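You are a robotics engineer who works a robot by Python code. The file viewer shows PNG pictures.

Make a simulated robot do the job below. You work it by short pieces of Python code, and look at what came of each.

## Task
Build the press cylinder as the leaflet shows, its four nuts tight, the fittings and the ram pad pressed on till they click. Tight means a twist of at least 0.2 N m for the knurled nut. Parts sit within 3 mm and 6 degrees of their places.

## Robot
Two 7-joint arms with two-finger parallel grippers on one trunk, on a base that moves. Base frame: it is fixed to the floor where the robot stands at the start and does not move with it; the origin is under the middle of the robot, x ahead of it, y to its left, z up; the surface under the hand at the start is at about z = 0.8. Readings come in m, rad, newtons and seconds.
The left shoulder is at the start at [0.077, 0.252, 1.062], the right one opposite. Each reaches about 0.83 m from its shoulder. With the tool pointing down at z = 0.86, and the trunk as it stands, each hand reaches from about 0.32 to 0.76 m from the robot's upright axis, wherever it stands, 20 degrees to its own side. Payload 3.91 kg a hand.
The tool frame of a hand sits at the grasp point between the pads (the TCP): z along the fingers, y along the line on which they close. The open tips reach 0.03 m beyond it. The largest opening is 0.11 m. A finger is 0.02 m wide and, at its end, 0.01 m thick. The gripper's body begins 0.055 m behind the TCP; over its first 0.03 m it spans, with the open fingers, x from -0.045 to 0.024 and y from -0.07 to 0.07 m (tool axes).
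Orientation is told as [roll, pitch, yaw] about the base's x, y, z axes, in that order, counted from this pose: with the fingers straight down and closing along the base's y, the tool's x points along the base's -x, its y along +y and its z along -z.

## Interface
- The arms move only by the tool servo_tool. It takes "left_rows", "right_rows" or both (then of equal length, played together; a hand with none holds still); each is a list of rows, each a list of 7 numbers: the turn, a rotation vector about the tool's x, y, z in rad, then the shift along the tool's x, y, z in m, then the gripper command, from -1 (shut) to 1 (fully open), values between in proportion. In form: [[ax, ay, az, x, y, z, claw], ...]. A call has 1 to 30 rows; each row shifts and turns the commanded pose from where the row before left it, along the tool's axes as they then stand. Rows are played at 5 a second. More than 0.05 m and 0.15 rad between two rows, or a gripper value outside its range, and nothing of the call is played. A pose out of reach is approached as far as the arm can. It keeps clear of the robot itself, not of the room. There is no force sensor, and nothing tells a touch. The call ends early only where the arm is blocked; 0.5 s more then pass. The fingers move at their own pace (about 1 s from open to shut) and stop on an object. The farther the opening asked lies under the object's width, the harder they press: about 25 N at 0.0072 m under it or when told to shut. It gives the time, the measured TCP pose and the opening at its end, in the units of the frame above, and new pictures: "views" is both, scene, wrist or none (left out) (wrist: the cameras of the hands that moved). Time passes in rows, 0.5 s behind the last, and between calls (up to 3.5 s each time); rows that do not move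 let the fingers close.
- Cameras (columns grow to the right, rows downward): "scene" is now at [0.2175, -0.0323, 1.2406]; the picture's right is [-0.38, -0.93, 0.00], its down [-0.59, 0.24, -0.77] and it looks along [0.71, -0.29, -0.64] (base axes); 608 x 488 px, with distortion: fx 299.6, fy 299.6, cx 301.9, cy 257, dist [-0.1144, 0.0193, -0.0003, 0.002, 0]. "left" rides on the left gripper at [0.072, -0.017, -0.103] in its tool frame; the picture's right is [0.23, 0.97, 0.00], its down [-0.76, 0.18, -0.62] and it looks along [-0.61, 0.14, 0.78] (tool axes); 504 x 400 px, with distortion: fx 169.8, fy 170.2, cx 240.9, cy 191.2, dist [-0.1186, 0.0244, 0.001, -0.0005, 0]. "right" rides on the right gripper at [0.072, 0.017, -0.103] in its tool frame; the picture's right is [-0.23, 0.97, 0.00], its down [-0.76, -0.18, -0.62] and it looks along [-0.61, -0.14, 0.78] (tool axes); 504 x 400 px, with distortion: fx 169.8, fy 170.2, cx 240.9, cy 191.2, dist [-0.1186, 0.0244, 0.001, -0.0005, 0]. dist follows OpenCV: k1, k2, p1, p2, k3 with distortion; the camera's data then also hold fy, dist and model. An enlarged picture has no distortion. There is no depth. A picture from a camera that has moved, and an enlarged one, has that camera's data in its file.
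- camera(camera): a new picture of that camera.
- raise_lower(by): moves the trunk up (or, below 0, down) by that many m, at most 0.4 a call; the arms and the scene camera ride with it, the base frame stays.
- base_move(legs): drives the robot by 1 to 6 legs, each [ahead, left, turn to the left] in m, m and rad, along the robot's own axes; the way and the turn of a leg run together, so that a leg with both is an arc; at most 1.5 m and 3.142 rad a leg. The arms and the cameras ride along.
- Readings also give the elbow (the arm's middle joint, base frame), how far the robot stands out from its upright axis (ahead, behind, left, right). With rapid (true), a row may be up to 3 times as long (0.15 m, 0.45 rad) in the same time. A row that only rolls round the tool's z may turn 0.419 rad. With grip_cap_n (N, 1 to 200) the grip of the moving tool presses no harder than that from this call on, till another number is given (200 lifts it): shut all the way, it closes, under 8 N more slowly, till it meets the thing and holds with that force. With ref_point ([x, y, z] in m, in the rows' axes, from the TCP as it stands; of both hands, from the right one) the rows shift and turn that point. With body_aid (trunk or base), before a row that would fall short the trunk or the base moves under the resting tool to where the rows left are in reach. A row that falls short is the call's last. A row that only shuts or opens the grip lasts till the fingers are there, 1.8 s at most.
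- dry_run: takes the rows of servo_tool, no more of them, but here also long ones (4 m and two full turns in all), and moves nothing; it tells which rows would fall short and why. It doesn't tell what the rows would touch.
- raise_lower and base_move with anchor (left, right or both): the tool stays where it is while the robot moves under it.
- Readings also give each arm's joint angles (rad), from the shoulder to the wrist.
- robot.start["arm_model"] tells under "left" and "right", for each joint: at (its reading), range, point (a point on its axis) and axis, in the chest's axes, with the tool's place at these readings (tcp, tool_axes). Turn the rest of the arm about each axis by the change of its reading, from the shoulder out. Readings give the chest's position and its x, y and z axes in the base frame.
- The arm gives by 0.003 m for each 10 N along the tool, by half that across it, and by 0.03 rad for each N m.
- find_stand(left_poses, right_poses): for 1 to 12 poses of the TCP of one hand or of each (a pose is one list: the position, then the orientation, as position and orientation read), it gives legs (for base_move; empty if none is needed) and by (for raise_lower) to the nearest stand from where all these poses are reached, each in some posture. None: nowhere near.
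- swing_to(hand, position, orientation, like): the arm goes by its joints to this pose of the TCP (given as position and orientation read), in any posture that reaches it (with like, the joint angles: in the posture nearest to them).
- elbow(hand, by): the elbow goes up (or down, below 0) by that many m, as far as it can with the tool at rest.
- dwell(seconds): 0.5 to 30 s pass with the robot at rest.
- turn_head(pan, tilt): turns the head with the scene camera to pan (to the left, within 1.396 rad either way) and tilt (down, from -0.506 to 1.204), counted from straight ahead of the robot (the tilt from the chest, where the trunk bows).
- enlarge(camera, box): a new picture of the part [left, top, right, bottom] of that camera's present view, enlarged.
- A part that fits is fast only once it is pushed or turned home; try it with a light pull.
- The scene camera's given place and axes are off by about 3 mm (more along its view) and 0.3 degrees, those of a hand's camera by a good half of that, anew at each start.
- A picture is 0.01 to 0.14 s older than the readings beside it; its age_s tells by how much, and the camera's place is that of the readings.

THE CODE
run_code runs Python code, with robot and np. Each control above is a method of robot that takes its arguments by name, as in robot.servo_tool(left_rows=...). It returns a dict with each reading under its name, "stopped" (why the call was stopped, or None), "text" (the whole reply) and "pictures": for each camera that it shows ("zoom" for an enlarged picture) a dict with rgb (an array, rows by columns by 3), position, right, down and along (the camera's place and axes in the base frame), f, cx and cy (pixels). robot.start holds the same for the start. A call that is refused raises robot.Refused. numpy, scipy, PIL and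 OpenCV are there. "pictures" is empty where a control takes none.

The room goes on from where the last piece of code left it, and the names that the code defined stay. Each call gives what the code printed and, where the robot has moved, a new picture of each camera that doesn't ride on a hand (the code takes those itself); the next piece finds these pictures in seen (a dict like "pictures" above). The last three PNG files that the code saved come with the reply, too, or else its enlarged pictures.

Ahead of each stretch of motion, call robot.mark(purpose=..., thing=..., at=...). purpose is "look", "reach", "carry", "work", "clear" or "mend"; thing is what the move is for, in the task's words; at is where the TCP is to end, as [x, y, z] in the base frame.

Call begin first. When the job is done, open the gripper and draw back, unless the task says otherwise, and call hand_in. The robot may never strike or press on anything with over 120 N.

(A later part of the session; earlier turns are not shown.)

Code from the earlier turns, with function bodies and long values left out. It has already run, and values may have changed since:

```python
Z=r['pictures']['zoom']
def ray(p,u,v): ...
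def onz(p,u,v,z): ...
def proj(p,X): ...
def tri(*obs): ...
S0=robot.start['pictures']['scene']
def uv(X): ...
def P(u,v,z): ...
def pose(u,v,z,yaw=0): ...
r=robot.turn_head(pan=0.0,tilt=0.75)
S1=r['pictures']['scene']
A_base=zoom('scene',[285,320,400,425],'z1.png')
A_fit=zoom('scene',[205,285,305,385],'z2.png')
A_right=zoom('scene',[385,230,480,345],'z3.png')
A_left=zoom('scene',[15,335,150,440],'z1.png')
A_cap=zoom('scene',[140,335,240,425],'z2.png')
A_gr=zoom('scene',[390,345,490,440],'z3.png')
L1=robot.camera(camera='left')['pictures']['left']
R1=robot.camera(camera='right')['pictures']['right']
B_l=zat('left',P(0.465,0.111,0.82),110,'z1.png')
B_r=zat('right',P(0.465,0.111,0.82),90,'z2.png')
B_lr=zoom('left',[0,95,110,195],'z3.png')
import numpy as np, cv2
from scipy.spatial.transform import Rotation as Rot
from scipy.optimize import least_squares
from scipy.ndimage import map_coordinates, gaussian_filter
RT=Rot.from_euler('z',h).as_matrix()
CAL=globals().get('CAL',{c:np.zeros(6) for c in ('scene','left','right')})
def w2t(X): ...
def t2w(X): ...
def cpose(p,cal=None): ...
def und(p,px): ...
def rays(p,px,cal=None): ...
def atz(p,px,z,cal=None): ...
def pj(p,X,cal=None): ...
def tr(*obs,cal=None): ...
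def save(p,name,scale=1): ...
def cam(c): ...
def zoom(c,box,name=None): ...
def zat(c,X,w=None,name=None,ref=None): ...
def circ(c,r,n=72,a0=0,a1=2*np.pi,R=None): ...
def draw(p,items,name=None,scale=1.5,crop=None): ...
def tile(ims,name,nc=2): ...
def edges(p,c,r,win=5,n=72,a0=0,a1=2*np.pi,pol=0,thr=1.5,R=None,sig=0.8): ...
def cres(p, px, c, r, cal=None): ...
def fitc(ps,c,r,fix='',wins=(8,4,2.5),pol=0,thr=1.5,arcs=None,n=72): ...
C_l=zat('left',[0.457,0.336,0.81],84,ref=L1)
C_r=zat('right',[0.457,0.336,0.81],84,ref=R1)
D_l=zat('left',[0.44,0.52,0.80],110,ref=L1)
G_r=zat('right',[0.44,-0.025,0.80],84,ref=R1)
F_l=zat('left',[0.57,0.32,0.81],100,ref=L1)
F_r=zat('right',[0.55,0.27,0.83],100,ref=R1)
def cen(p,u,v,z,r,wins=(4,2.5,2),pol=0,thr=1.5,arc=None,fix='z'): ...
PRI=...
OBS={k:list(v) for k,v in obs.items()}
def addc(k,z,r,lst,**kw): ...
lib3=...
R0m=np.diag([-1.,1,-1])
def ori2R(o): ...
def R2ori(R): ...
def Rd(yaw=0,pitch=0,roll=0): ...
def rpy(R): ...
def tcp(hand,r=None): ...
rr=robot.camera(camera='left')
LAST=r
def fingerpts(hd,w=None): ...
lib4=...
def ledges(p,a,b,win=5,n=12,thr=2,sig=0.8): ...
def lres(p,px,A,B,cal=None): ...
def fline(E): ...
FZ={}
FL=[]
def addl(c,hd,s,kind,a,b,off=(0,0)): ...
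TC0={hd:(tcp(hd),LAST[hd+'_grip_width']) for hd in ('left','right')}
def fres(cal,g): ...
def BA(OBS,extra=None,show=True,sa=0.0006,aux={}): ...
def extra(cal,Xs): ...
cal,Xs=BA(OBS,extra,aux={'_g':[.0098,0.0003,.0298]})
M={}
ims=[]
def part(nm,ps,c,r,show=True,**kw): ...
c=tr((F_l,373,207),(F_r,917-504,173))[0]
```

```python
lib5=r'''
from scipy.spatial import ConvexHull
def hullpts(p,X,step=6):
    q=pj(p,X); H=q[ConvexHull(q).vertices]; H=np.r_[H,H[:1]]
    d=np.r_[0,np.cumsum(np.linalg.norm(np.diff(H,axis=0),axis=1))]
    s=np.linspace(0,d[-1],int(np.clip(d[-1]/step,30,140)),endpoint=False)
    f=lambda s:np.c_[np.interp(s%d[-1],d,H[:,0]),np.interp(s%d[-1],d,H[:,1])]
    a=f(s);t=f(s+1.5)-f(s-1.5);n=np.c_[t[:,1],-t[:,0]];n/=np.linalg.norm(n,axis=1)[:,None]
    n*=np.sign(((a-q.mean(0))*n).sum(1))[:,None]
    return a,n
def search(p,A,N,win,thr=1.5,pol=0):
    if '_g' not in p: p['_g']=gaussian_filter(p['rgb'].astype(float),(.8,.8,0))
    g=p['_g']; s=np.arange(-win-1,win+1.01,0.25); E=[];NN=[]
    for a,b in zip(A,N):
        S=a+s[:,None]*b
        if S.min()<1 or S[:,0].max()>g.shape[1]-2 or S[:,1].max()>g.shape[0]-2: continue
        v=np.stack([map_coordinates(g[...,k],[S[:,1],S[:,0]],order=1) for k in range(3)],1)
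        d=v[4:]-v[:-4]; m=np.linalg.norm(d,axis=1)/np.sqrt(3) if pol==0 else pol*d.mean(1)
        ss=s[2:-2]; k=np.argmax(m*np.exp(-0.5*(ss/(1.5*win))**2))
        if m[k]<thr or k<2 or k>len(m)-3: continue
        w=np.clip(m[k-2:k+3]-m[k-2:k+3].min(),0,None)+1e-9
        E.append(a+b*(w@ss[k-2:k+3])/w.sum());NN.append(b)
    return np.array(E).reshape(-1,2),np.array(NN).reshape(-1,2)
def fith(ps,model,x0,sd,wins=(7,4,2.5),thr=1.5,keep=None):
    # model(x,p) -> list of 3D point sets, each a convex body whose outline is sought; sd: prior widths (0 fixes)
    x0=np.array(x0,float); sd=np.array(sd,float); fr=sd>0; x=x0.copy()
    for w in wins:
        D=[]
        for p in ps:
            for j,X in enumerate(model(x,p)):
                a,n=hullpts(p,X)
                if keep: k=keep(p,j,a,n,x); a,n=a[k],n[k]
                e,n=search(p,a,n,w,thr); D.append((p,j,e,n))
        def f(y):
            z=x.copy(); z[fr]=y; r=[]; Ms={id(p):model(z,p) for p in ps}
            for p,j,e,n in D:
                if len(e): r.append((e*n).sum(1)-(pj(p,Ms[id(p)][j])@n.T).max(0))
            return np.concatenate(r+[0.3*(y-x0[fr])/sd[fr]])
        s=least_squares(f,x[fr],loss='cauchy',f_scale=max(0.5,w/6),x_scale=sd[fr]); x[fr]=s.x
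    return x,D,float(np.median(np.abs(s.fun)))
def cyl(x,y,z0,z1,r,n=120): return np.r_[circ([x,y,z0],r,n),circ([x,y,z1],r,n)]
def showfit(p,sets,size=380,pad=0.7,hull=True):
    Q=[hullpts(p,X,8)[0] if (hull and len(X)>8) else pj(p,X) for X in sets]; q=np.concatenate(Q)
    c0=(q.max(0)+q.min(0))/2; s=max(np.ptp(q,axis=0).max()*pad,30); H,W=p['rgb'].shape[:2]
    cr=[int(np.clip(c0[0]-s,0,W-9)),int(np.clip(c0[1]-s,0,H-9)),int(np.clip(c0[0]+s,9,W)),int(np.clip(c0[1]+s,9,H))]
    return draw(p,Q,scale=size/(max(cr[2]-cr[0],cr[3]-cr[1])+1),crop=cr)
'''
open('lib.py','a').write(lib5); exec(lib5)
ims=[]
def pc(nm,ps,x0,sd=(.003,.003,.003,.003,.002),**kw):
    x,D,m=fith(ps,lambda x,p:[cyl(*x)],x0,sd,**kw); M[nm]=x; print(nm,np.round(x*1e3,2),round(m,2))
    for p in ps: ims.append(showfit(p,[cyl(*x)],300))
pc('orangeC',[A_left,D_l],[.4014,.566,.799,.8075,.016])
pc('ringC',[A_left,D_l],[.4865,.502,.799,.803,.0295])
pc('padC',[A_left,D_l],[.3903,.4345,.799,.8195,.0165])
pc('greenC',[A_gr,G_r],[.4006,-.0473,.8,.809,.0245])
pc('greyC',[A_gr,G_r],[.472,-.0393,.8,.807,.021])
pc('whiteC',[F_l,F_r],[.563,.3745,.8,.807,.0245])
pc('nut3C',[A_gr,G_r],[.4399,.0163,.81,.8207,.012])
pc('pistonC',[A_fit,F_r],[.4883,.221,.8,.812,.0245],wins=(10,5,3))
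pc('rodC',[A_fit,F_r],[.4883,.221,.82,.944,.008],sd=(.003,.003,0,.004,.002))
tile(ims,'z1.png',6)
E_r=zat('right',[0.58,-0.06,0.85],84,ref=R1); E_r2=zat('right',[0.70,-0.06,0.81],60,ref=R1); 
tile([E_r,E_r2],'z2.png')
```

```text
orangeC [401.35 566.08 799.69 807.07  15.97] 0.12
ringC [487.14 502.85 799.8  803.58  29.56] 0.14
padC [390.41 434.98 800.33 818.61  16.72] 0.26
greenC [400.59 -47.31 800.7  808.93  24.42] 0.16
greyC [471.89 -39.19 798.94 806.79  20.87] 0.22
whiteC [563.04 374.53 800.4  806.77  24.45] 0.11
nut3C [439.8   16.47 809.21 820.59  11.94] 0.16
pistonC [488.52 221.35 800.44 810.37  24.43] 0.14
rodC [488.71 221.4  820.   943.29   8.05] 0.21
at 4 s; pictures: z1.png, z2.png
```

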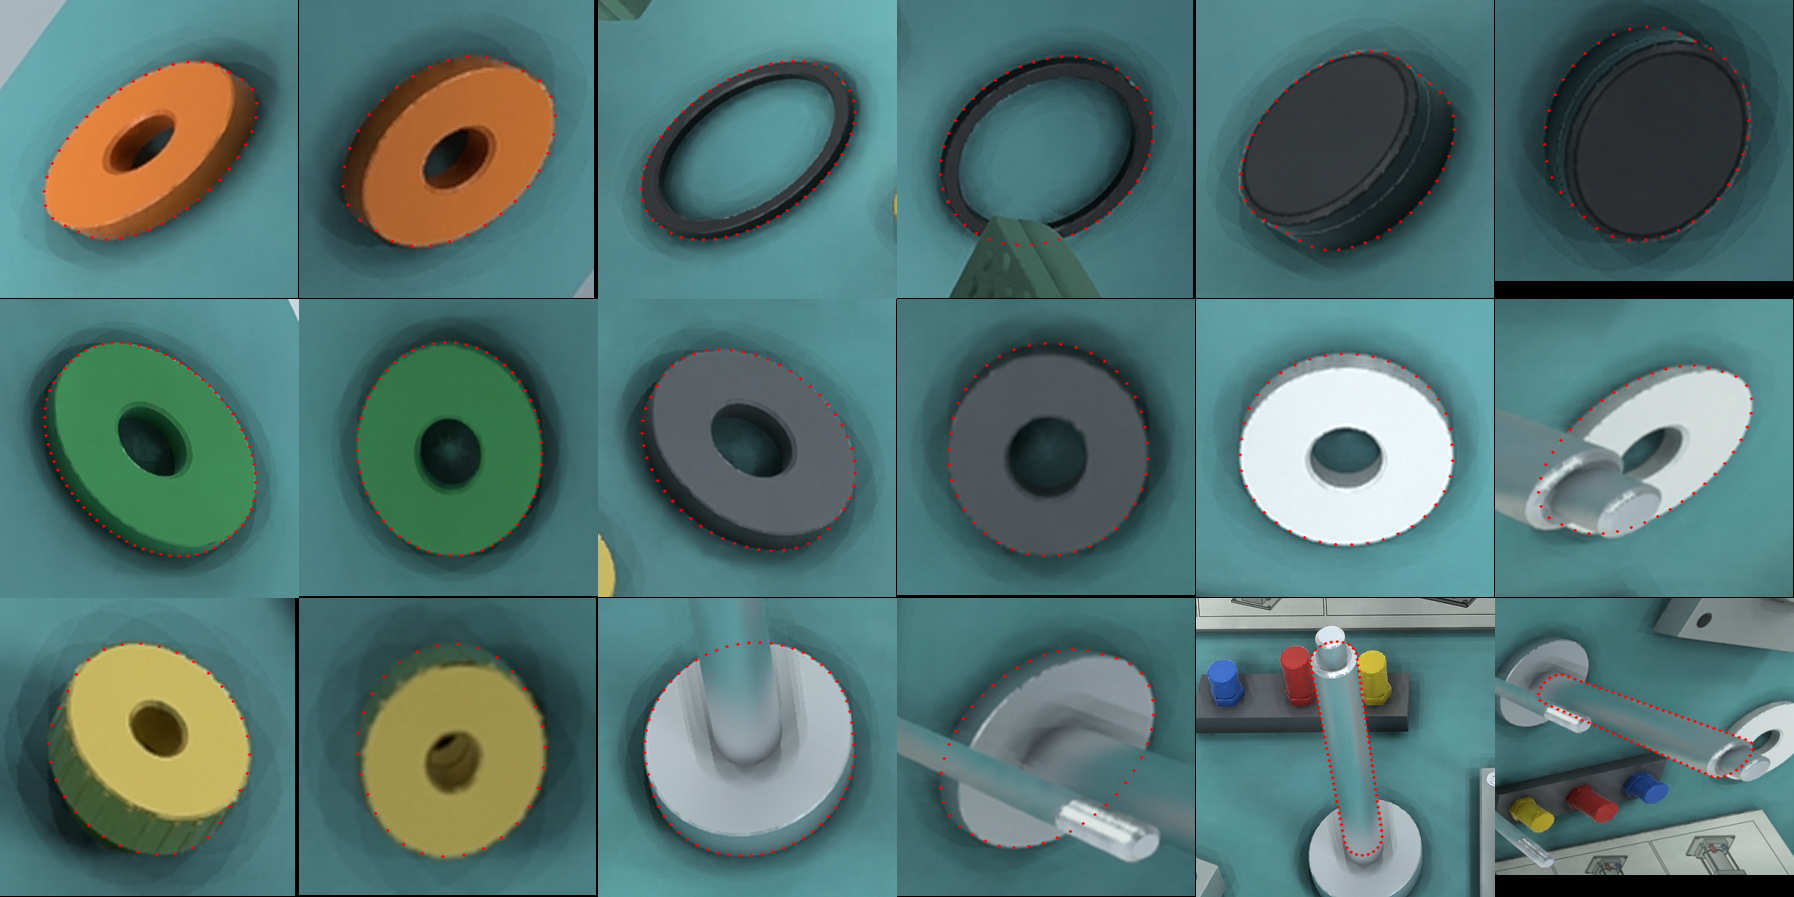

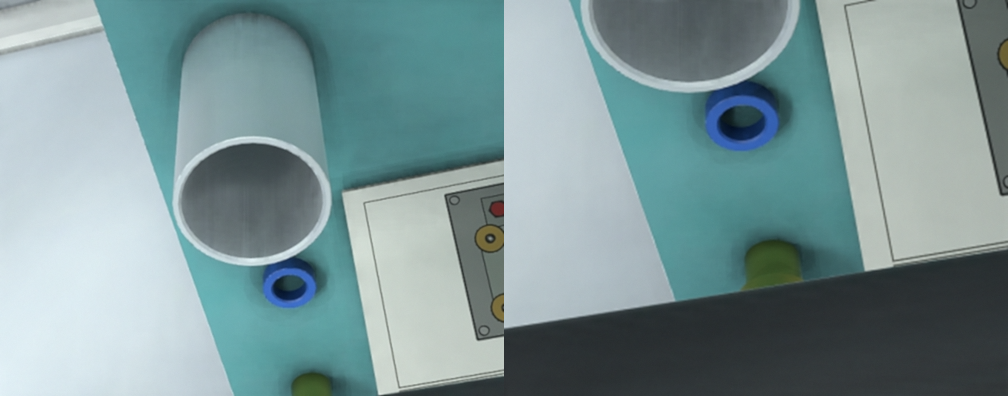

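```python
ims=[]
c=tr((A_right,357,258),(E_r,252,201))[0]; print(c)
part('barrel_in',[A_right,E_r],c,.025,wins=(5,3,2),show=False)
pc('barrelC',[A_right,E_r],[*M['barrel_in'][:2],.8,M['barrel_in'][2],.028])
c=tr((A_right,219,191),(E_r2,742-504,123))[0]; print(c)
pc('wiperC',[A_right,E_r2],[*c[:2],.8,c[2],.0125])
part('wiper_in',[A_right,E_r2],M['wiperC'][[0,1,3]],.0085,wins=(3,2),show=False)
for nm,ps,z0 in (('blueF',[A_fit,F_l,F_r],.82),('redF',[A_fit,F_l,F_r],.82),('yelF',[A_fit,F_r],.82)):
    part(nm,ps,Xs[nm],.0066,wins=(3,2),show=False)
    pc(nm+'C',ps,[*M[nm][:2],.821,M[nm][2],.007],sd=(.002,.002,0,.002,.001),wins=(3,2))
tile(ims,'z1.png',6)
print('rack corners',tr((A_fit,129,180),(F_l,235,176),(F_r,798-504,194)),atz(A_fit,[131,198],.7997),atz(A_fit,[420,197],.7997))
print('port block',tr((A_base,202,380),(B_l,289,88),(B_r,339,51)),tr((A_base,402,378),(B_r,170,96)))
print('rod feet',tr((A_base,197,262),(B_l,312,196),(B_r,335,160)),tr((A_base,386,260),(B_l,148,159),(B_r,178,199)))
print('cap corner',tr((A_cap,344,405),(C_r,797-504,19)),tr((A_cap,361,431),(C_r,743-504,25)),tr((A_cap,495,144),(C_l,54,241),(C_r,628-504,288)),tr((A_cap,279,67),(C_l,271,367),(C_r,806-504,309)),tr((A_cap,105,307),(C_l,411,160)))
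part('capboss',[A_cap,C_l,C_r],[.4504,.330,.835],.0165,wins=(6,3,2),show=False)
part('capbore',[A_cap,C_l,C_r],[.4504,.330,.835],.0115,wins=(6,3,2),show=False)
print('nut4',atz(A_right,[262,247],.8205), tr((A_right,262,247),(B_lr,206,291)))
print('leaf',atz(S1,[404,296],.7997),atz(S1,[186,298],.7997))
Lf=zat('scene',[0.62,0.0,0.92],300,'z2.png',ref=S1)
SP_s=zat('scene',[0.575,0.123,0.82],60,ref=S1); SP_l=zat('left',[0.575,0.123,0.82],60,ref=L1); BU_s=zat('scene',[0.76,-0.07,0.81],60,ref=S1)
tile([SP_s,SP_l,BU_s],'z3.png',3)
```

```text
[ 0.5506 -0.0526  0.8942]
barrel_in [552.12 -53.05 893.08  24.94] 0.14 [72, 71]
barrelC [552.35 -53.12 799.24 893.29  28.08] 0.17
[ 0.6684 -0.0586  0.8056]
wiperC [667.24 -58.61 798.8  807.2   12.86] 0.22
wiper_in [667.1  -58.56 806.87   8.29] 0.22 [72, 72]
blueF [569.21 294.81 831.39   6.85] 0.2 [70, 72, 72]
blueFC [568.33 294.47 821.   831.99   7.14] 0.52
redF [569.21 258.76 841.57   6.83] 0.17 [65, 72, 72]
redFC [569.08 258.78 821.   841.88   6.72] 0.32
yelF [569.73 222.91 837.18   6.91] 0.17 [72, 72]
yelFC [569.47 222.72 821.   837.69   6.77] 0.21
rack corners (array([0.5565, 0.3114, 0.8113]), array([0.99, 0.6 , 0.96])) [0.5562 0.3119 0.7997] [0.556  0.2066 0.7997]
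port block (array([0.4138, 0.1428, 0.8287]), array([0.14, 0.2 , 0.34])) (array([0.4141, 0.0828, 0.8279]), array([0.08, 0.08]))
rod feet (array([0.4495, 0.1432, 0.8317]), array([1.39, 0.45, 0.96])) (array([0.4495, 0.0835, 0.8319]), array([1.25, 0.43, 0.86]))
cap corner (array([0.4006, 0.3059, 0.8258]), array([0.08, 0.08])) (array([0.4008, 0.3064, 0.8055]), array([0.12, 0.12])) (array([0.4737, 0.2803, 0.8258]), array([0.69, 0.55, 1.02])) (array([0.4999, 0.3531, 0.8251]), array([0.35, 0.26, 0.14])) (array([0.4275, 0.3802, 0.8228]), array([0.35, 0.35]))
capboss [450.34 329.84 836.76  16.97] 0.17 [72, 72, 72]
capbore [450.37 329.9  836.13  11.36] 0.15 [72, 72, 72]
nut4 [ 0.6197 -0.0602  0.8205] (array([ 0.6148, -0.0578,  0.8241]), array([1.38, 1.38]))
leaf [ 0.6223 -0.0269  0.7997] [0.619  0.3849 0.7997]
at 4 s; pictures: z1.png, z2.png, z3.png
```

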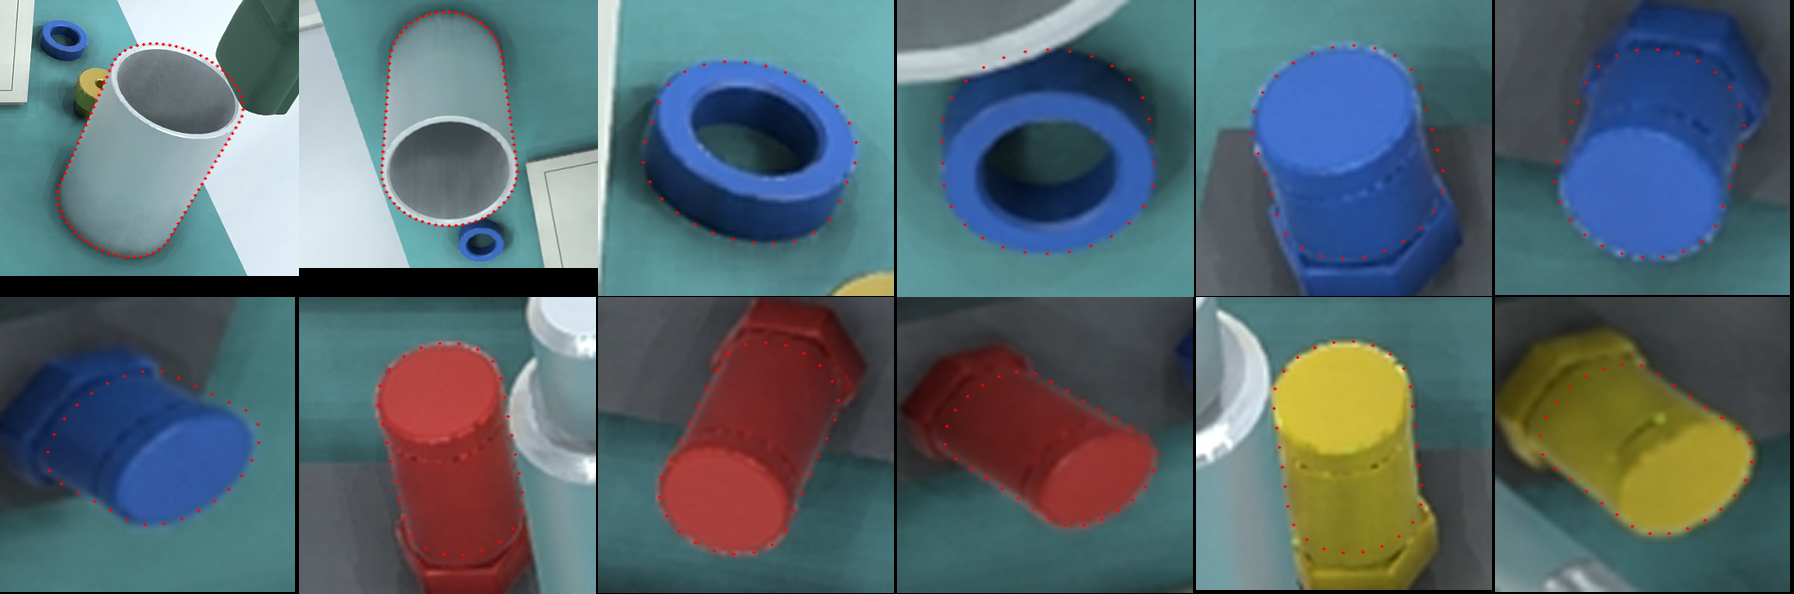

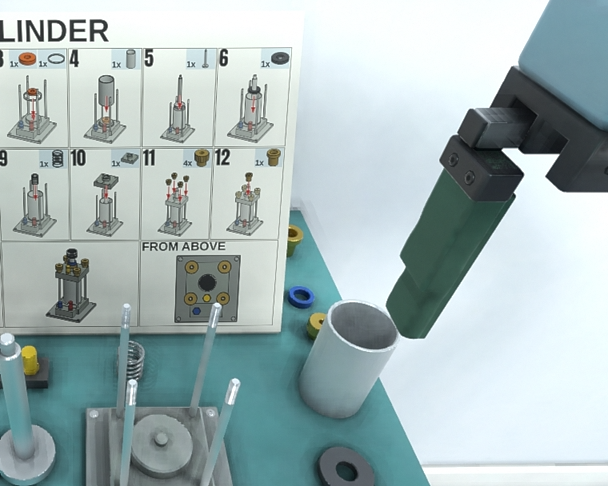

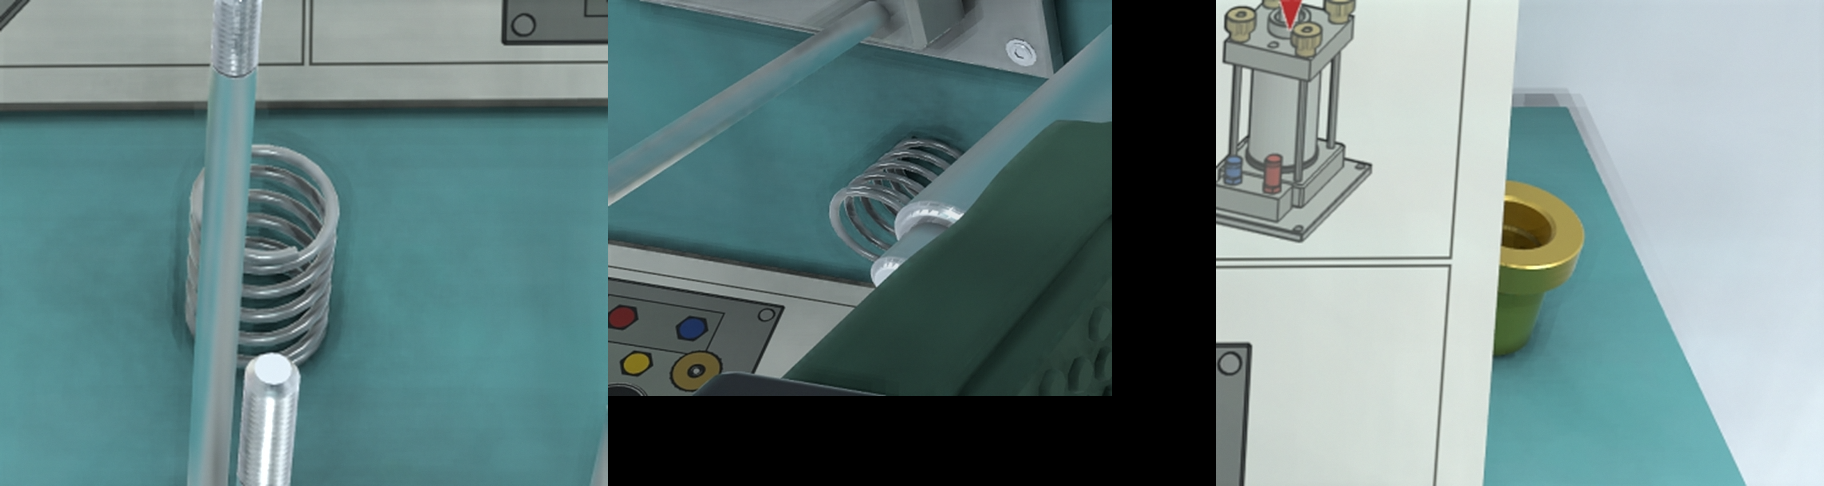

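```python
def atplane(p,px,n,d):
    o,r=rays(p,px); r=r[0]; n=np.asarray(n,float); return o+r*(d-o@n)/(r@n)
print('leaf TR',atplane(S1,[414,125],[0,1,0],-0.027),'TL',atplane(S1,[165,127],[0,1,0],0.385))
HR=zoom('scene',[450,60,608,310]); HL=zoom('scene',[0,160,200,340])
def box(hd,x0,x1,y0,y1,z0,z1,n=14):
    p,R=tcp(hd); pts=[]
    for t in np.linspace(0,1,n):
        for a in (0,1):
            for b in (0,1):
                pts+= [[x0+(x1-x0)*t,(y0,y1)[a],(z0,z1)[b]],[(x0,x1)[a],y0+(y1-y0)*t,(z0,z1)[b]],[(x0,x1)[a],(y0,y1)[b],z0+(z1-z0)*t]]
    return p+np.array(pts)@R.T
draw(HR,[box('right',-.045,.024,-.07,.07,-.055,-.085)],'z1.png',2)
draw(HL,[box('left',-.045,.024,-.07,.07,-.055,-.085)],'z2.png',2)
```

```text
leaf TR [ 0.78   -0.027   1.0627] TL [0.7422 0.385  1.0752]
at 4 s; pictures: z1.png, z2.png
```

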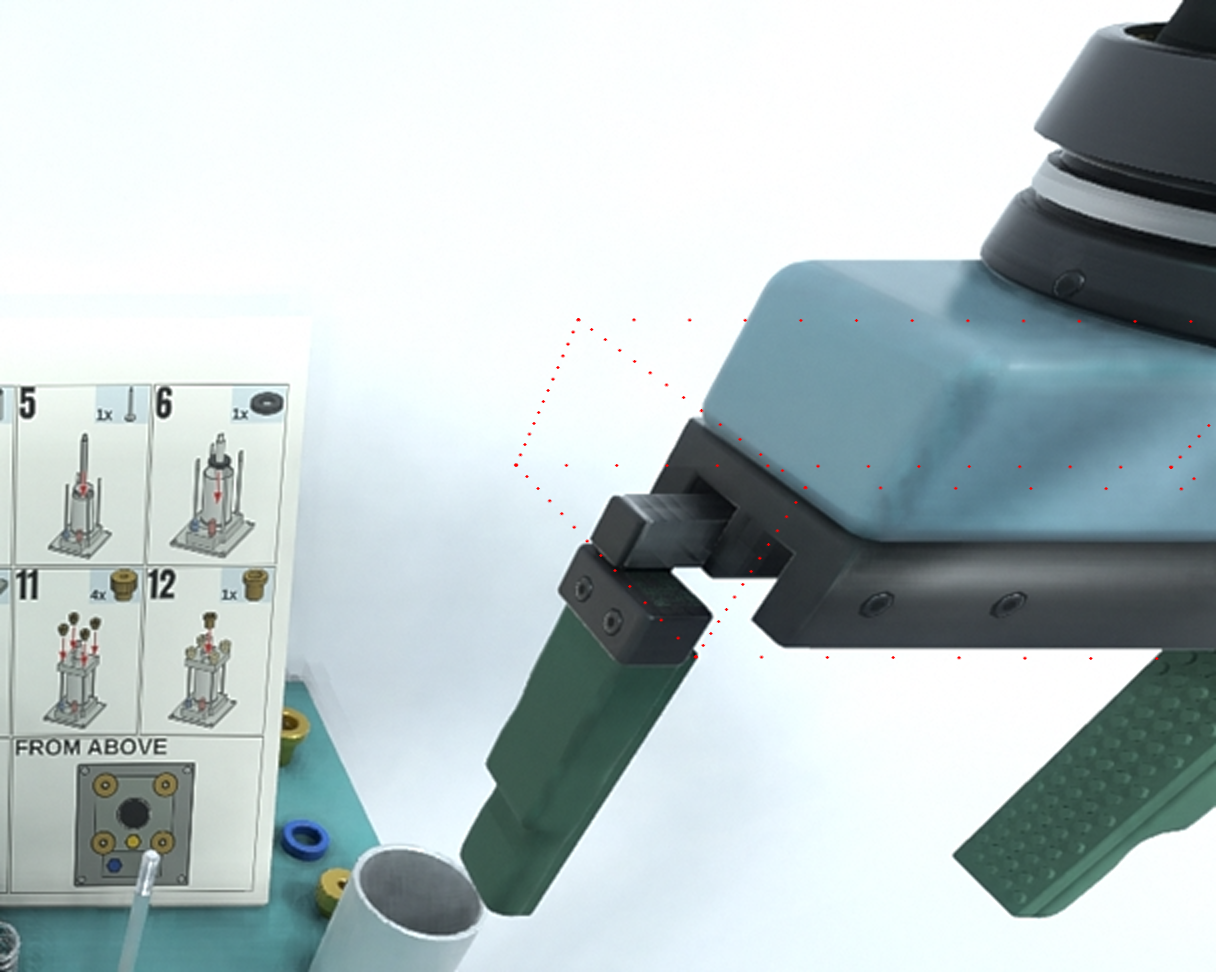

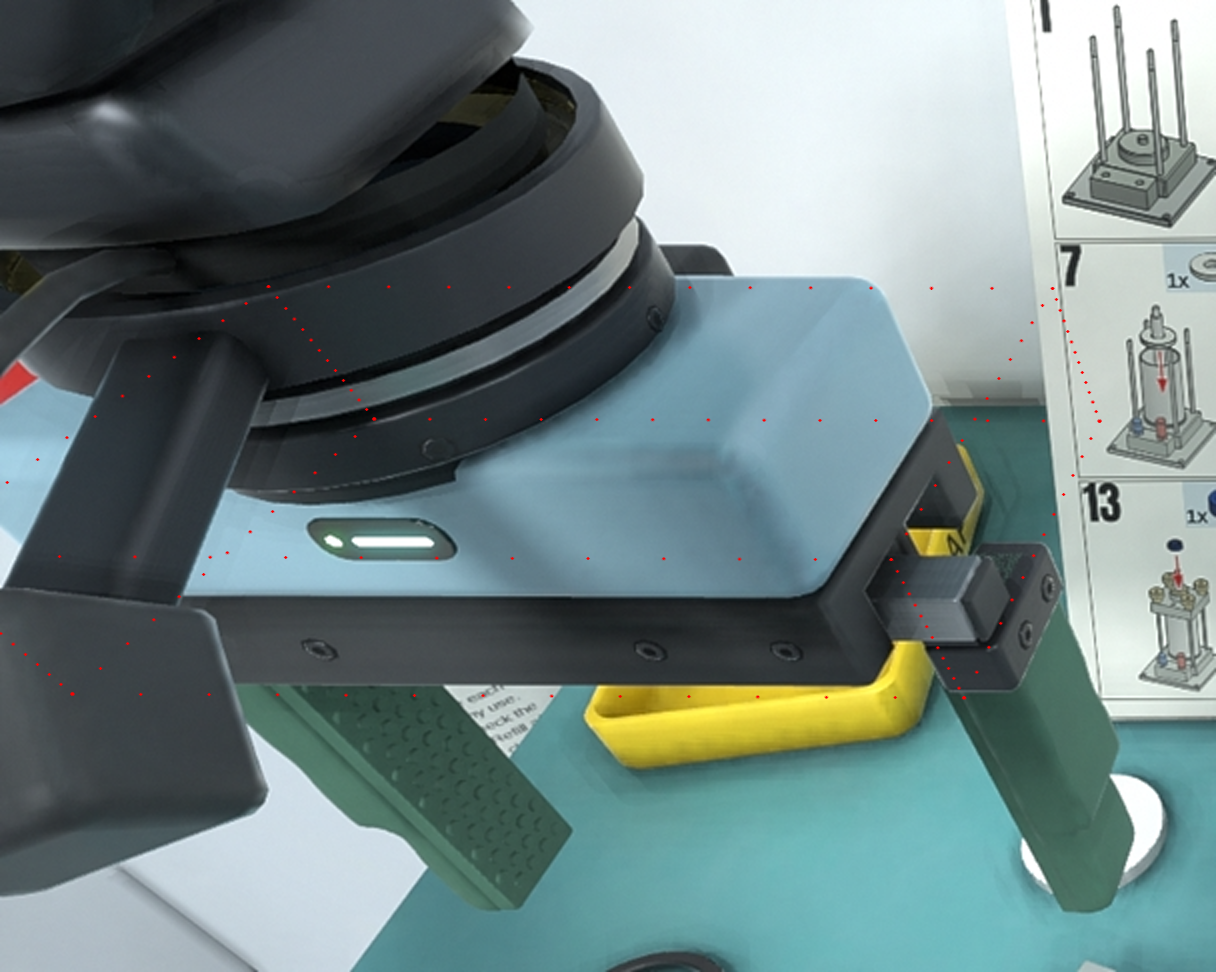

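```python
def toolpt(p,px,hd,axis,val):
    o,R=tcp(hd); n=R[:,axis]; X=atplane(p,px,n,o@n+val); return np.round((X-o)@R*1e3,1)
hp=lambda x,y:[(x+.5)/2-.5,(y+.5)/2-.5]
print('R rail bottom +x corner',toolpt(HR,hp(785,646),'right',2,-.055),toolpt(HR,hp(753,619),'right',2,-.055))
print('L rail bottom +x corner',toolpt(HL,hp(877,683),'left',2,-.055))
for y in (.054,.056,.058):
    print(y,'R rail top',toolpt(HR,hp(693,420),'right',1,y),toolpt(HR,hp(862,543),'right',1,y),'L',toolpt(HL,hp(932,407),'left',1,-y),toolpt(HL,hp(818,595),'left',1,-y))
print('blue top far corner R',toolpt(HR,hp(800,262),'right',0,-.022),'L',toolpt(HL,hp(865,279),'left',0,-.022))
print('connector',toolpt(HL,hp(712,246),'left',0,-.045),toolpt(HL,hp(733,276),'left',0,-.045))
print('finger outline R(+y) at x=-0.009',[toolpt(HR,hp(*a),'right',0,-.009) for a in [(463,858),(480,815),(497,785),(487,765),(505,720),(540,665),(566,607),(560,590),(580,548),(595,535),(612,497)]])
print('finger outline L(-y) at x=-0.009',[toolpt(HL,hp(*a),'left',0,-.009) for a in [(1134,838),(1108,778),(1118,745),(1090,680),(1055,603),(1060,585),(1046,546)]])
print('flange rim',[toolpt(HR,hp(*a),'right',0,0) for a in [(982,258),(1032,188),(1035,128),(1095,35)]])
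print('flange rim L',[toolpt(HL,hp(*a),'left',0,0) for a in [(675,285),(640,215),(643,185),(600,95)]])
print('cam housing L',[toolpt(HL,hp(*a),'left',0,.07) for a in [(266,800),(213,612),(10,590),(10,890)]])
# start picture shows the right hand's camera housing from the side
S0['cam']='scene'; Z['cam']='scene'
o0,Rr0=w2t(robot.start['right_position']),ori2R(robot.start['right_orientation'])
for a in [(485,147),(521,115),(555,123),(561,172),(519,187),(490,170)]:
    print(a,[np.round((atplane(S0,a,Rr0[:,1],o0@Rr0[:,1]+y)-o0)@Rr0*1e3,0) for y in (0,.017,.034)])
```

```text
R rail bottom +x corner [ 21.   53.5 -55. ] [ 13.1  54.  -55. ]
L rail bottom +x corner [ 21.2 -55.2 -55. ]
0.054 R rail top [-23.6  54.  -74.2] [ 22.   54.  -74.9] L [-22.8 -54.  -75.6] [ 21.  -54.  -74.6]
0.056 R rail top [-21.   56.  -75.4] [ 23.9  56.  -76. ] L [-19.8 -56.  -77.9] [ 23.3 -56.  -76.9]
0.058 R rail top [-18.5  58.  -76.5] [ 25.8  58.  -77.1] L [-16.9 -58.  -80.2] [ 25.5 -58.  -79.3]
blue top far corner R [ -22.    51.6 -101.9] L [ -22.   -53.1 -101.7]
connector [-45.  -13.3 -93.4] [-45.  -14.2 -87.3]
finger outline R(+y) at x=-0.009 [array([-9. , 63.9, 30.5]), array([-9. , 65.4, 15.5]), array([-9. , 65.2,  5.7]), array([-9. , 69.9, -0.5]), array([ -9. ,  71. , -13.7]), array([ -9. ,  69.7, -28.5]), array([ -9. ,  70.5, -42.7]), array([ -9. ,  73.4, -46.6]), array([ -9. ,  73.6, -55.8]), array([ -9. ,  72.1, -58.5]), array([ -9. ,  72.5, -66.2])]
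finger outline L(-y) at x=-0.009 [array([ -9. , -64.8,  30.3]), array([ -9. , -64.9,   9.3]), array([ -9. , -69.9,  -1.4]), array([ -9. , -69.9, -21. ]), array([ -9. , -69.5, -42. ]), array([ -9. , -71.8, -46.6]), array([ -9. , -72.2, -56.1])]
flange rim [array([   0. ,   43.3, -108.8]), array([   0. ,   42.8, -117.8]), array([  -0. ,   47.8, -124.9]), array([  -0. ,   47.8, -135. ])]
flange rim L [array([   0. ,  -41.1, -114.9]), array([   0. ,  -41.8, -125.9]), array([  -0. ,  -44.4, -130.4]), array([   0. ,  -45.3, -143. ])]
cam housing L [array([ 70. , -19.5, -90.9]), array([  70. ,  -35.6, -122.2]), array([  70. ,  -17.6, -125.2]), array([ 70. ,  25.4, -72. ])]
(485, 147) [array([  48.,   -0., -102.]), array([  60.,   17., -108.]), array([  72.,   34., -114.])]
(521, 115) [array([  62.,    0., -124.]), array([  73.,   17., -128.]), array([  83.,   34., -131.])]
(555, 123) [array([  80.,    0., -125.]), array([  89.,   17., -129.]), array([  97.,   34., -132.])]
(561, 172) [array([  93.,   -0., -106.]), array([ 100.,   17., -111.]), array([ 107.,   34., -117.])]
(519, 187) [array([ 76.,  -0., -90.]), array([ 85.,  17., -97.]), array([  95.,   34., -104.])]
(490, 170) [array([ 56.,   0., -91.]), array([ 67.,  17., -98.]), array([  78.,   34., -105.])]
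at 4 s; pictures: none, as the robot has not moved
```

```python
lib6=r'''
from scipy.spatial.transform import Slerp
def claw(w): return float(np.clip(w/0.11*2-1,-1,1))
def rows_of(p0,R0,poses):
    rows=[]
    for p,R,w in poses:
        rows.append([*map(float,Rot.from_matrix(R0.T@R).as_rotvec()),*map(float,R0.T@(p-p0)),claw(w)]); p0,R0=p,R
    return rows
def dry(hand,*ps):
    p0,R0=CMD[hand][:2]; poses=[(np.array(p,float),R,0.05) for p,R in ps]
    try: return robot.dry_run(**{hand+'_rows':rows_of(p0,R0,poses)})['text']
    except robot.Refused as e: return 'REFUSED '+str(e)
def boxpts(x0,x1,y0,y1,z0,z1,d=0.003):
    g=[np.linspace(a,b,max(2,int(abs(b-a)/d)+1)) for a,b in((x0,x1),(y0,y1),(z0,z1))]
    G=np.stack(np.meshgrid(*g,indexing='ij'),-1); m=np.ones(G.shape[:3],bool); m[1:-1,1:-1,1:-1]=False
    return G[m]
_HC={}
def handpts(hand,w):
    if hand not in _HC:
        s=-1 if hand=='left' else 1
        cy=lambda r,z0,z1:np.concatenate([circ([0,0,z],r,70) for z in np.arange(z0,z1,-0.004)])
        _HC[hand]={'rail':boxpts(-.0225,.0225,-.055,.055,-.055,-.075),'house':boxpts(-.024,.024,-.056,.056,-.075,-.103),
          'conn':boxpts(-.045,-.024,-.015,.015,-.078,-.096),'flange':np.r_[cy(.042,-.103,-.12),cy(.048,-.12,-.15),cy(.058,-.15,-.25)],
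          'cam':np.r_[boxpts(.05,.103,s*.017-.022,s*.017+.022,-.088,-.133,.004),boxpts(.04,.075,s*.012-.012,s*.012+.012,-.12,-.145,.004)]}
    d=dict(_HC[hand]); f=np.r_[boxpts(-.01,.01,0,.01,.03,.005,.002),boxpts(-.01,.01,0,.015,.005,-.042),boxpts(-.011,.011,0,.018,-.042,-.07)]+[0,w/2,0]
    d['finger']=np.r_[f,f*[1,-1,1]]
    return d
def sdf(o,X):
    if o[0]=='c':
        _,x,y,z0,z1,r=o; a=np.hypot(X[:,0]-x,X[:,1]-y)-r; b=np.maximum(z0-X[:,2],X[:,2]-z1)
        return np.minimum(np.maximum(a,b),0)+np.hypot(np.maximum(a,0),np.maximum(b,0))
    _,c,R,hs=o; q=np.abs((X-c)@R)-hs
    return np.linalg.norm(np.maximum(q,0),axis=1)+np.minimum(q.max(1),0)
def bx(u0,u1,v0,v1,z0,z1): return ('b',np.array([u0+u1,v0+v1,z0+z1])/2,np.eye(3),np.abs([u1-u0,v1-v0,z1-z0])/2)
def clear(hand,poses,skip=(),held=None,top=4,other=None,quiet=False):
    best={}
    for i,(p,R,w) in enumerate(poses):
        d=handpts(hand,max(w,held[0]) if held else w)
        if held and held[1] is not None: d['held']=held[1]
        for k,Q in d.items():
            X=p+Q@R.T; c=X.mean(0)[None]; rad=np.linalg.norm(X-c,axis=1).max()
            for n,o in W.items():
                if n in skip or (n,k) in skip or sdf(o,c)[0]-rad>0.04: continue
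                v=sdf(o,X).min()
                if v<best.get(n,(9,))[0]: best[n]=(v,k,i)
    out=sorted(best.items(),key=lambda t:t[1][0])[:top]
    if not quiet: print(hand,'clearance:',', '.join(f'{n}/{k}@{i} {v*1e3:.1f}' for n,(v,k,i) in out))
    return out
'''
open('lib.py','a').write(lib6); exec(lib6)
CMD={hd:[*tcp(hd),0.11] for hd in ('left','right')}
CX,CY=0.4799,0.1130
la=np.arctan2(0.76-0.621,1.07-0.8)
W={'table':bx(.338,.82,-.11,.61,.77,.7997),'plate':bx(.404,.531,.054,.172,.7997,.8075),'body':bx(.441,.519,.074,.152,.8,.831),'portblk':bx(.4138,.441,.0828,.143,.8,.829),
 'boss':('c',CX,CY,.83,.841,.0246),'leaflet':('b',np.array([(.621+.76)/2+.003,.179,.935]),Rot.from_euler('y',la).as_matrix(),np.array([.006,.208,.157])),
 'rack':bx(.556,.582,.2066,.312,.8,.812),'blue':('c',.5692,.2948,.812,.8315,.0069),'red':('c',.5692,.2588,.812,.8417,.0069),'yellow':('c',.5695,.2228,.812,.8377,.0069),
 'pistonD':('c',.4886,.2213,.8,.811,.0245),'piston':('c',.4886,.2213,.81,.9565,.0081),'barrel':('c',.5522,-.0531,.8,.8935,.0281),'spring':('c',.575,.125,.8,.842,.0145),
 'cap':('b',np.array([.4504,.3299,.815]),Rot.from_euler('z',-19.9,degrees=True).as_matrix(),np.array([.039,.039,.0105])),'capboss':('c',.4504,.3299,.82,.837,.017),
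 'orange':('c',.4014,.5661,.8,.8075,.016),'ring':('c',.4871,.5028,.8,.8037,.0296),'pad':('c',.3904,.435,.8,.8195,.0167),'green':('c',.4006,-.0473,.8,.809,.0245),
 'grey':('c',.4719,-.0392,.8,.807,.021),'white':('c',.563,.3745,.8,.807,.0245),'nut1':('c',.4748,.5834,.8,.8207,.012),'nut2':('c',.4627,.4238,.8,.8207,.012),
 'nut3':('c',.4398,.0164,.8,.8207,.012),'nut4':('c',.6197,-.0602,.8,.8207,.012),'wiper':('c',.6672,-.0586,.8,.8075,.0129),'bush':('c',.755,-.066,.8,.83,.015),
 'H':bx(.385,.42,.205,.28,.8,.81),'tray':bx(.64,.8,.47,.6,.8,.835)}
RODS={'FL':(CX-.03,CY+.03),'FR':(CX-.03,CY-.03),'BL':(CX+.03,CY+.03),'BR':(CX+.03,CY-.03)}
for k,(a,b) in RODS.items(): W['rod'+k]=('c',a,b,.83,.964,.0031)
print(Rd(0,-15)[:,2])
for hd,ps in [('right',[([.569,.259,.86],Rd(0,-15))]),('right',[([.42,.095,.87],Rd(0,-15))]),('right',[([CX,CY,1.11],Rd())]),('right',[([CX,CY,1.06],Rd())]),('left',[([CX,CY,1.11],Rd())]),('left',[([CX,CY,1.06],Rd())]),('left',[([CX,CY,.865],Rd())]),('left',[([.40,.566,.83],Rd())]),('right',[([.40,-.047,.83],Rd())]),('right',[([.667,-.0586,.83],Rd())]),('right',[([.74,-.07,.84],Rd(45,-25))])]:
    print(hd,ps[0][0],dry(hd,*ps),'\n')
```

```text
[ 0.2588  0.     -0.9659]
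right [0.569, 0.259, 0.86] every row is in reach 

right [0.42, 0.095, 0.87] every row is in reach 

right [0.4799, 0.113, 1.11] every row is in reach 

right [0.4799, 0.113, 1.06] every row is in reach 

left [0.4799, 0.113, 1.11] every row is in reach 

left [0.4799, 0.113, 1.06] every row is in reach 

left [0.4799, 0.113, 0.865] every row is in reach 

left [0.4, 0.566, 0.83] every row is in reach 

right [0.4, -0.047, 0.83] every row is in reach 

right [0.667, -0.0586, 0.83] every row is in reach 

right [0.74, -0.07, 0.84] right hand would fall short: row 1 (row 1: joint 7 at its end (1 is at the shoulder); short by 0.085 m and 0.192 rad; another posture of the arm reaches the last pose; with body_aid the robot looks for a place from which the rows are in reach)
at 4 s; pictures: scene
```

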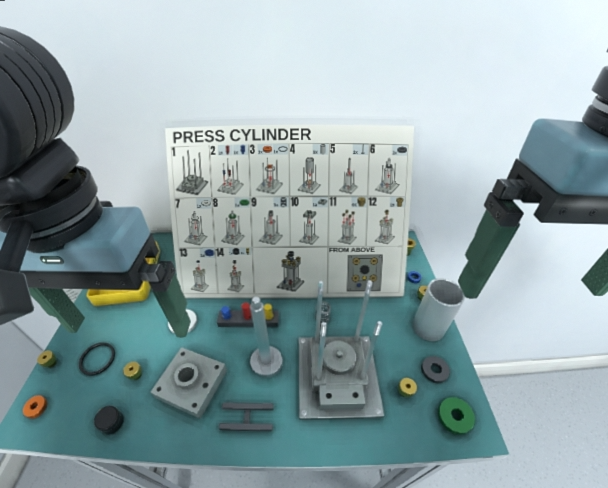

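```python
lib7=r'''
def wp(p=None,R=None,w=None,v=0.2,b=0.03): return dict(p=None if p is None else np.array(p,float),R=R,w=w,v=v,b=b)
def plan(hand,wps,start=None,acc=0.45,om=0.68):
    p,R,w=start or CMD[hand]; Pn=[np.array(p,float)];Rs=[R];Ws=[w];Vs=[];Bs=[0]
    for k in wps:
        Pn.append(Pn[-1] if k['p'] is None else k['p']);Rs.append(Rs[-1] if k['R'] is None else k['R']);Ws.append(Ws[-1] if k['w'] is None else k['w']);Vs.append(k['v']);Bs.append(k['b'])
    Pn=np.array(Pn);n=len(wps)
    ang=[np.linalg.norm(Rot.from_matrix(Rs[i].T@Rs[i+1]).as_rotvec()) for i in range(n)]
    L=[max(np.linalg.norm(Pn[i+1]-Pn[i]),ang[i]*0.12,abs(Ws[i+1]-Ws[i])*0.3,1e-5) for i in range(n)]
    S=np.r_[0,np.cumsum(L)]
    # carry everything as one vector: position, rotation vector from the start (unwrapped by segments), width
    rv=[np.zeros(3)]
    for i in range(n): rv.append(Rot.from_matrix(Rs[i+1]@Rs[0].T).as_rotvec())
    Y=np.c_[Pn,np.array(rv),Ws]; s=np.linspace(0,S[-1],1500)
    lin=lambda s:np.stack([np.interp(s,S,Y[:,j]) for j in range(7)],-1)
    Q=lin(s)
    for i in range(1,n):
        b=min(Bs[i],L[i-1]*(0.5 if i>1 else 0.9),L[i]*(0.5 if i<n-1 else 0.9))
        if b<=0: continue
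        m=np.abs(s-S[i])<b; t=((s[m]-S[i]+b)/(2*b))[:,None]
        Q[m]=(1-t)**2*lin(S[i]-b)+2*t*(1-t)*Y[i]+t*t*lin(S[i]+b)
    dl=np.linalg.norm(np.diff(Q[:,:3],axis=0),axis=1); RR=Rot.from_rotvec(Q[:,3:6]); da=(RR[1:]*RR[:-1].inv()).magnitude()
    ds=np.maximum(np.maximum(np.maximum(dl,da*0.12),np.abs(np.diff(Q[:,6]))*0.3),1e-9)
    seg=np.clip(np.searchsorted(S,s[1:]-1e-12)-1,0,n-1)
    vm=np.minimum(np.minimum(np.array(Vs)[seg],om*ds/np.maximum(da,1e-12)),0.1*ds/np.maximum(np.abs(np.diff(Q[:,6])),1e-12))
    T=np.diff(Q[:,:3],axis=0)/ds[:,None]; kap=np.r_[0,np.linalg.norm(np.diff(T,axis=0),axis=1)/ds[1:]]
    vm=np.minimum(vm,np.maximum(np.sqrt(acc/np.maximum(kap,1e-9)),0.01))
    v=np.r_[0,np.minimum(vm[:-1],vm[1:]),0]
    for i in range(1,len(v)): v[i]=min(v[i],np.sqrt(v[i-1]**2+2*acc*ds[i-1]))
    for i in range(len(v)-2,-1,-1): v[i]=min(v[i],np.sqrt(v[i+1]**2+2*acc*ds[i]))
    t=np.r_[0,np.cumsum(2*ds/np.maximum(v[1:]+v[:-1],1e-9))]; N=max(1,int(np.ceil(t[-1]/0.2-0.05)))
    out=[]
    for tt in np.linspace(0,t[-1],N+1)[1:]:
        q=np.array([np.interp(tt,t,Q[:,j]) for j in range(7)]); out.append((q[:3],Rot.from_rotvec(q[3:6]).as_matrix()@Rs[0],q[6]))
    return out
def dense(hand,poses,k=3,start=None):
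    a=start or CMD[hand]; out=[]
    for b in poses:
        r=Rot.from_matrix(a[1].T@b[1]).as_rotvec()
        for t in np.linspace(0,1,k+1)[1:]: out.append((a[0]+(b[0]-a[0])*t,a[1]@Rot.from_rotvec(r*t).as_matrix(),a[2]+(b[2]-a[2])*t))
        a=b
    return out
def report(hands):
    for hd in hands:
        p,R=tcp(hd); c=CMD[hd]
        print(hd,'at',np.round(p*1e3,1),rpy(R),'err',np.round((p-c[0])*1e3,2),np.round(np.degrees(Rot.from_matrix(R@c[1].T).as_rotvec()),2),'w',round(LAST[hd+'_grip_width']*1e3,1),'q',LAST[hd+'_joint angles'])
    print('t',LAST['t'],'chest',np.round(w2t(LAST['chest position']),3),'stopped',LAST['stopped'])
LOG=globals().get('LOG',[])
def play(left=None,right=None,quiet=False,**kw):
    global LAST
    P_={k:list(v) for k,v in (('left',left),('right',right)) if v}; N=max(len(v) for v in P_.values())
    for v in P_.values(): v+= [v[-1]]*(N-len(v))
    nc=-(-N//30); cuts=np.linspace(0,N,nc+1).round().astype(int)
    for a,b in zip(cuts[:-1],cuts[1:]):
        args={k+'_rows':rows_of(*CMD[k][:2],v[a:b]) for k,v in P_.items()}
        r=robot.servo_tool(views='none',**args,**kw); LAST=r; LOG.append(r)
        for k,v in P_.items(): CMD[k]=list(v[b-1])
        if r['stopped'] or 'short' in r['text']:
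            print('!!',r['text']); report(P_); raise RuntimeError('stopped')
    if not quiet: report(P_)
    return r
def hold(hand,n,start=None): return [tuple(start or CMD[hand])]*n
def mark(purpose,thing,p): robot.mark(purpose=purpose,thing=thing,at=[float(round(a,4)) for a in t2w(p)])
def dryp(hand,poses):
    k=max(1,-(-len(poses)//30)); ps=poses[k-1::k]
    if ps[-1] is not poses[-1]: ps=ps[:29]+[poses[-1]]
    return robot.dry_run(**{hand+'_rows':rows_of(*CMD[hand][:2],ps)})['text']
def tipat(X,R,dx=0,dz=0.03): return np.asarray(X,float)-R@[dx,0,dz]
'''
open('lib.py','a').write(lib7); exec(lib7)
PORTL=np.array([.4256,.1310,.829]);PORTR=np.array([.4257,.0949,.829])
for hd in ('left','right'):
  for nm,X in (('blue',[.5692,.2948,.820]),('red',[.5692,.2588,.825])):
    for yaw in (-30,-15,0,15,30):
        R=Rd(yaw,-15); print(nm,yaw,end=' '); clear(hd,[(tipat(X,R)+[0,0,dz],R,0.024) for dz in (0,.02,.04,.06,.08,.1)],skip=(nm,),top=3)
for hd,X in (('left',PORTL+[0,0,.008]),('right',PORTR+[0,0,.013])):
    for pit in (-12,-15,-20):
        R=Rd(0,pit); print('port',pit,end=' '); clear(hd,[(tipat(X,R)+[0,0,dz],R,0.024) for dz in (0,.02,.04,.06)],top=3)
hz=[zat('scene',[.569,v,.82],34,ref=S1) for v in (.2948,.2588,.2228)]+[zat('left',[.569,v,.82],30,ref=L1) for v in (.2948,.2588)]
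def hexpts(c,r,a,z): return np.array([[c[0]+r*np.cos(np.radians(a+60*i)),c[1]+r*np.sin(np.radians(a+60*i)),z] for i in range(6)])
tile(hz,'z1.png',3)
```

```text
blue -30 left clearance: rack/finger@0 5.4, red/finger@0 5.5, table/finger@0 17.7
blue -15 left clearance: rack/finger@0 5.4, red/finger@0 5.9, table/finger@0 17.7
blue 0 left clearance: red/finger@0 4.3, rack/finger@0 5.4, table/finger@0 17.7
blue 15 left clearance: red/finger@0 1.8, piston/cam@0 3.0, rack/finger@0 5.4
blue 30 left clearance: piston/cam@0 -7.7, red/finger@0 -0.1, rack/finger@0 5.4
red -30 left clearance: blue/finger@0 4.0, yellow/finger@0 5.6, piston/house@0 8.7
red -15 left clearance: piston/house@0 2.5, yellow/finger@0 5.8, blue/finger@0 5.9
red 0 left clearance: piston/cam@0 -6.6, blue/finger@0 7.1, yellow/finger@0 7.1
red 15 left clearance: piston/cam@0 -7.2, blue/finger@0 5.9, yellow/finger@0 6.0
red 30 left clearance: piston/cam@0 -5.3, yellow/finger@0 3.3, blue/finger@0 5.5
blue -30 right clearance: rack/finger@0 5.4, red/finger@0 5.5, table/finger@0 17.7
blue -15 right clearance: rack/finger@0 5.4, red/finger@0 5.9, table/finger@0 17.7
blue 0 right clearance: red/finger@0 4.3, rack/finger@0 5.4, table/finger@0 17.7
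blue 15 right clearance: red/finger@0 1.8, rack/finger@0 5.4, table/finger@0 17.7
blue 30 right clearance: red/finger@0 -0.1, rack/finger@0 5.4, piston/cam@0 10.3
red -30 right clearance: blue/finger@0 4.0, yellow/finger@0 5.6, piston/house@0 8.7
red -15 right clearance: piston/house@0 2.5, yellow/finger@0 5.8, blue/finger@0 5.9
red 0 right clearance: piston/flange@0 4.0, blue/finger@0 7.1, yellow/finger@0 7.1
red 15 right clearance: piston/flange@0 1.2, blue/finger@0 5.9, yellow/finger@0 6.0
red 30 right clearance: piston/cam@0 -6.1, yellow/finger@0 3.3, blue/finger@0 5.5
port -12 left clearance: rodFL/conn@0 -0.4, portblk/finger@0 5.9, body/finger@0 9.8
port -15 left clearance: portblk/finger@0 5.4, rodFL/conn@0 5.7, body/finger@0 10.3
port -20 left clearance: portblk/finger@0 4.6, body/finger@0 11.2, rodFL/finger@0 11.8
port -12 right clearance: rodFR/conn@0 -0.5, portblk/finger@0 10.9, body/finger@0 14.2
port -15 right clearance: rodFR/conn@0 5.6, portblk/finger@0 10.4, body/finger@0 14.7
port -20 right clearance: portblk/finger@0 9.6, rodFR/finger@0 11.7, body/finger@0 15.6
at 4 s; pictures: z1.png
```

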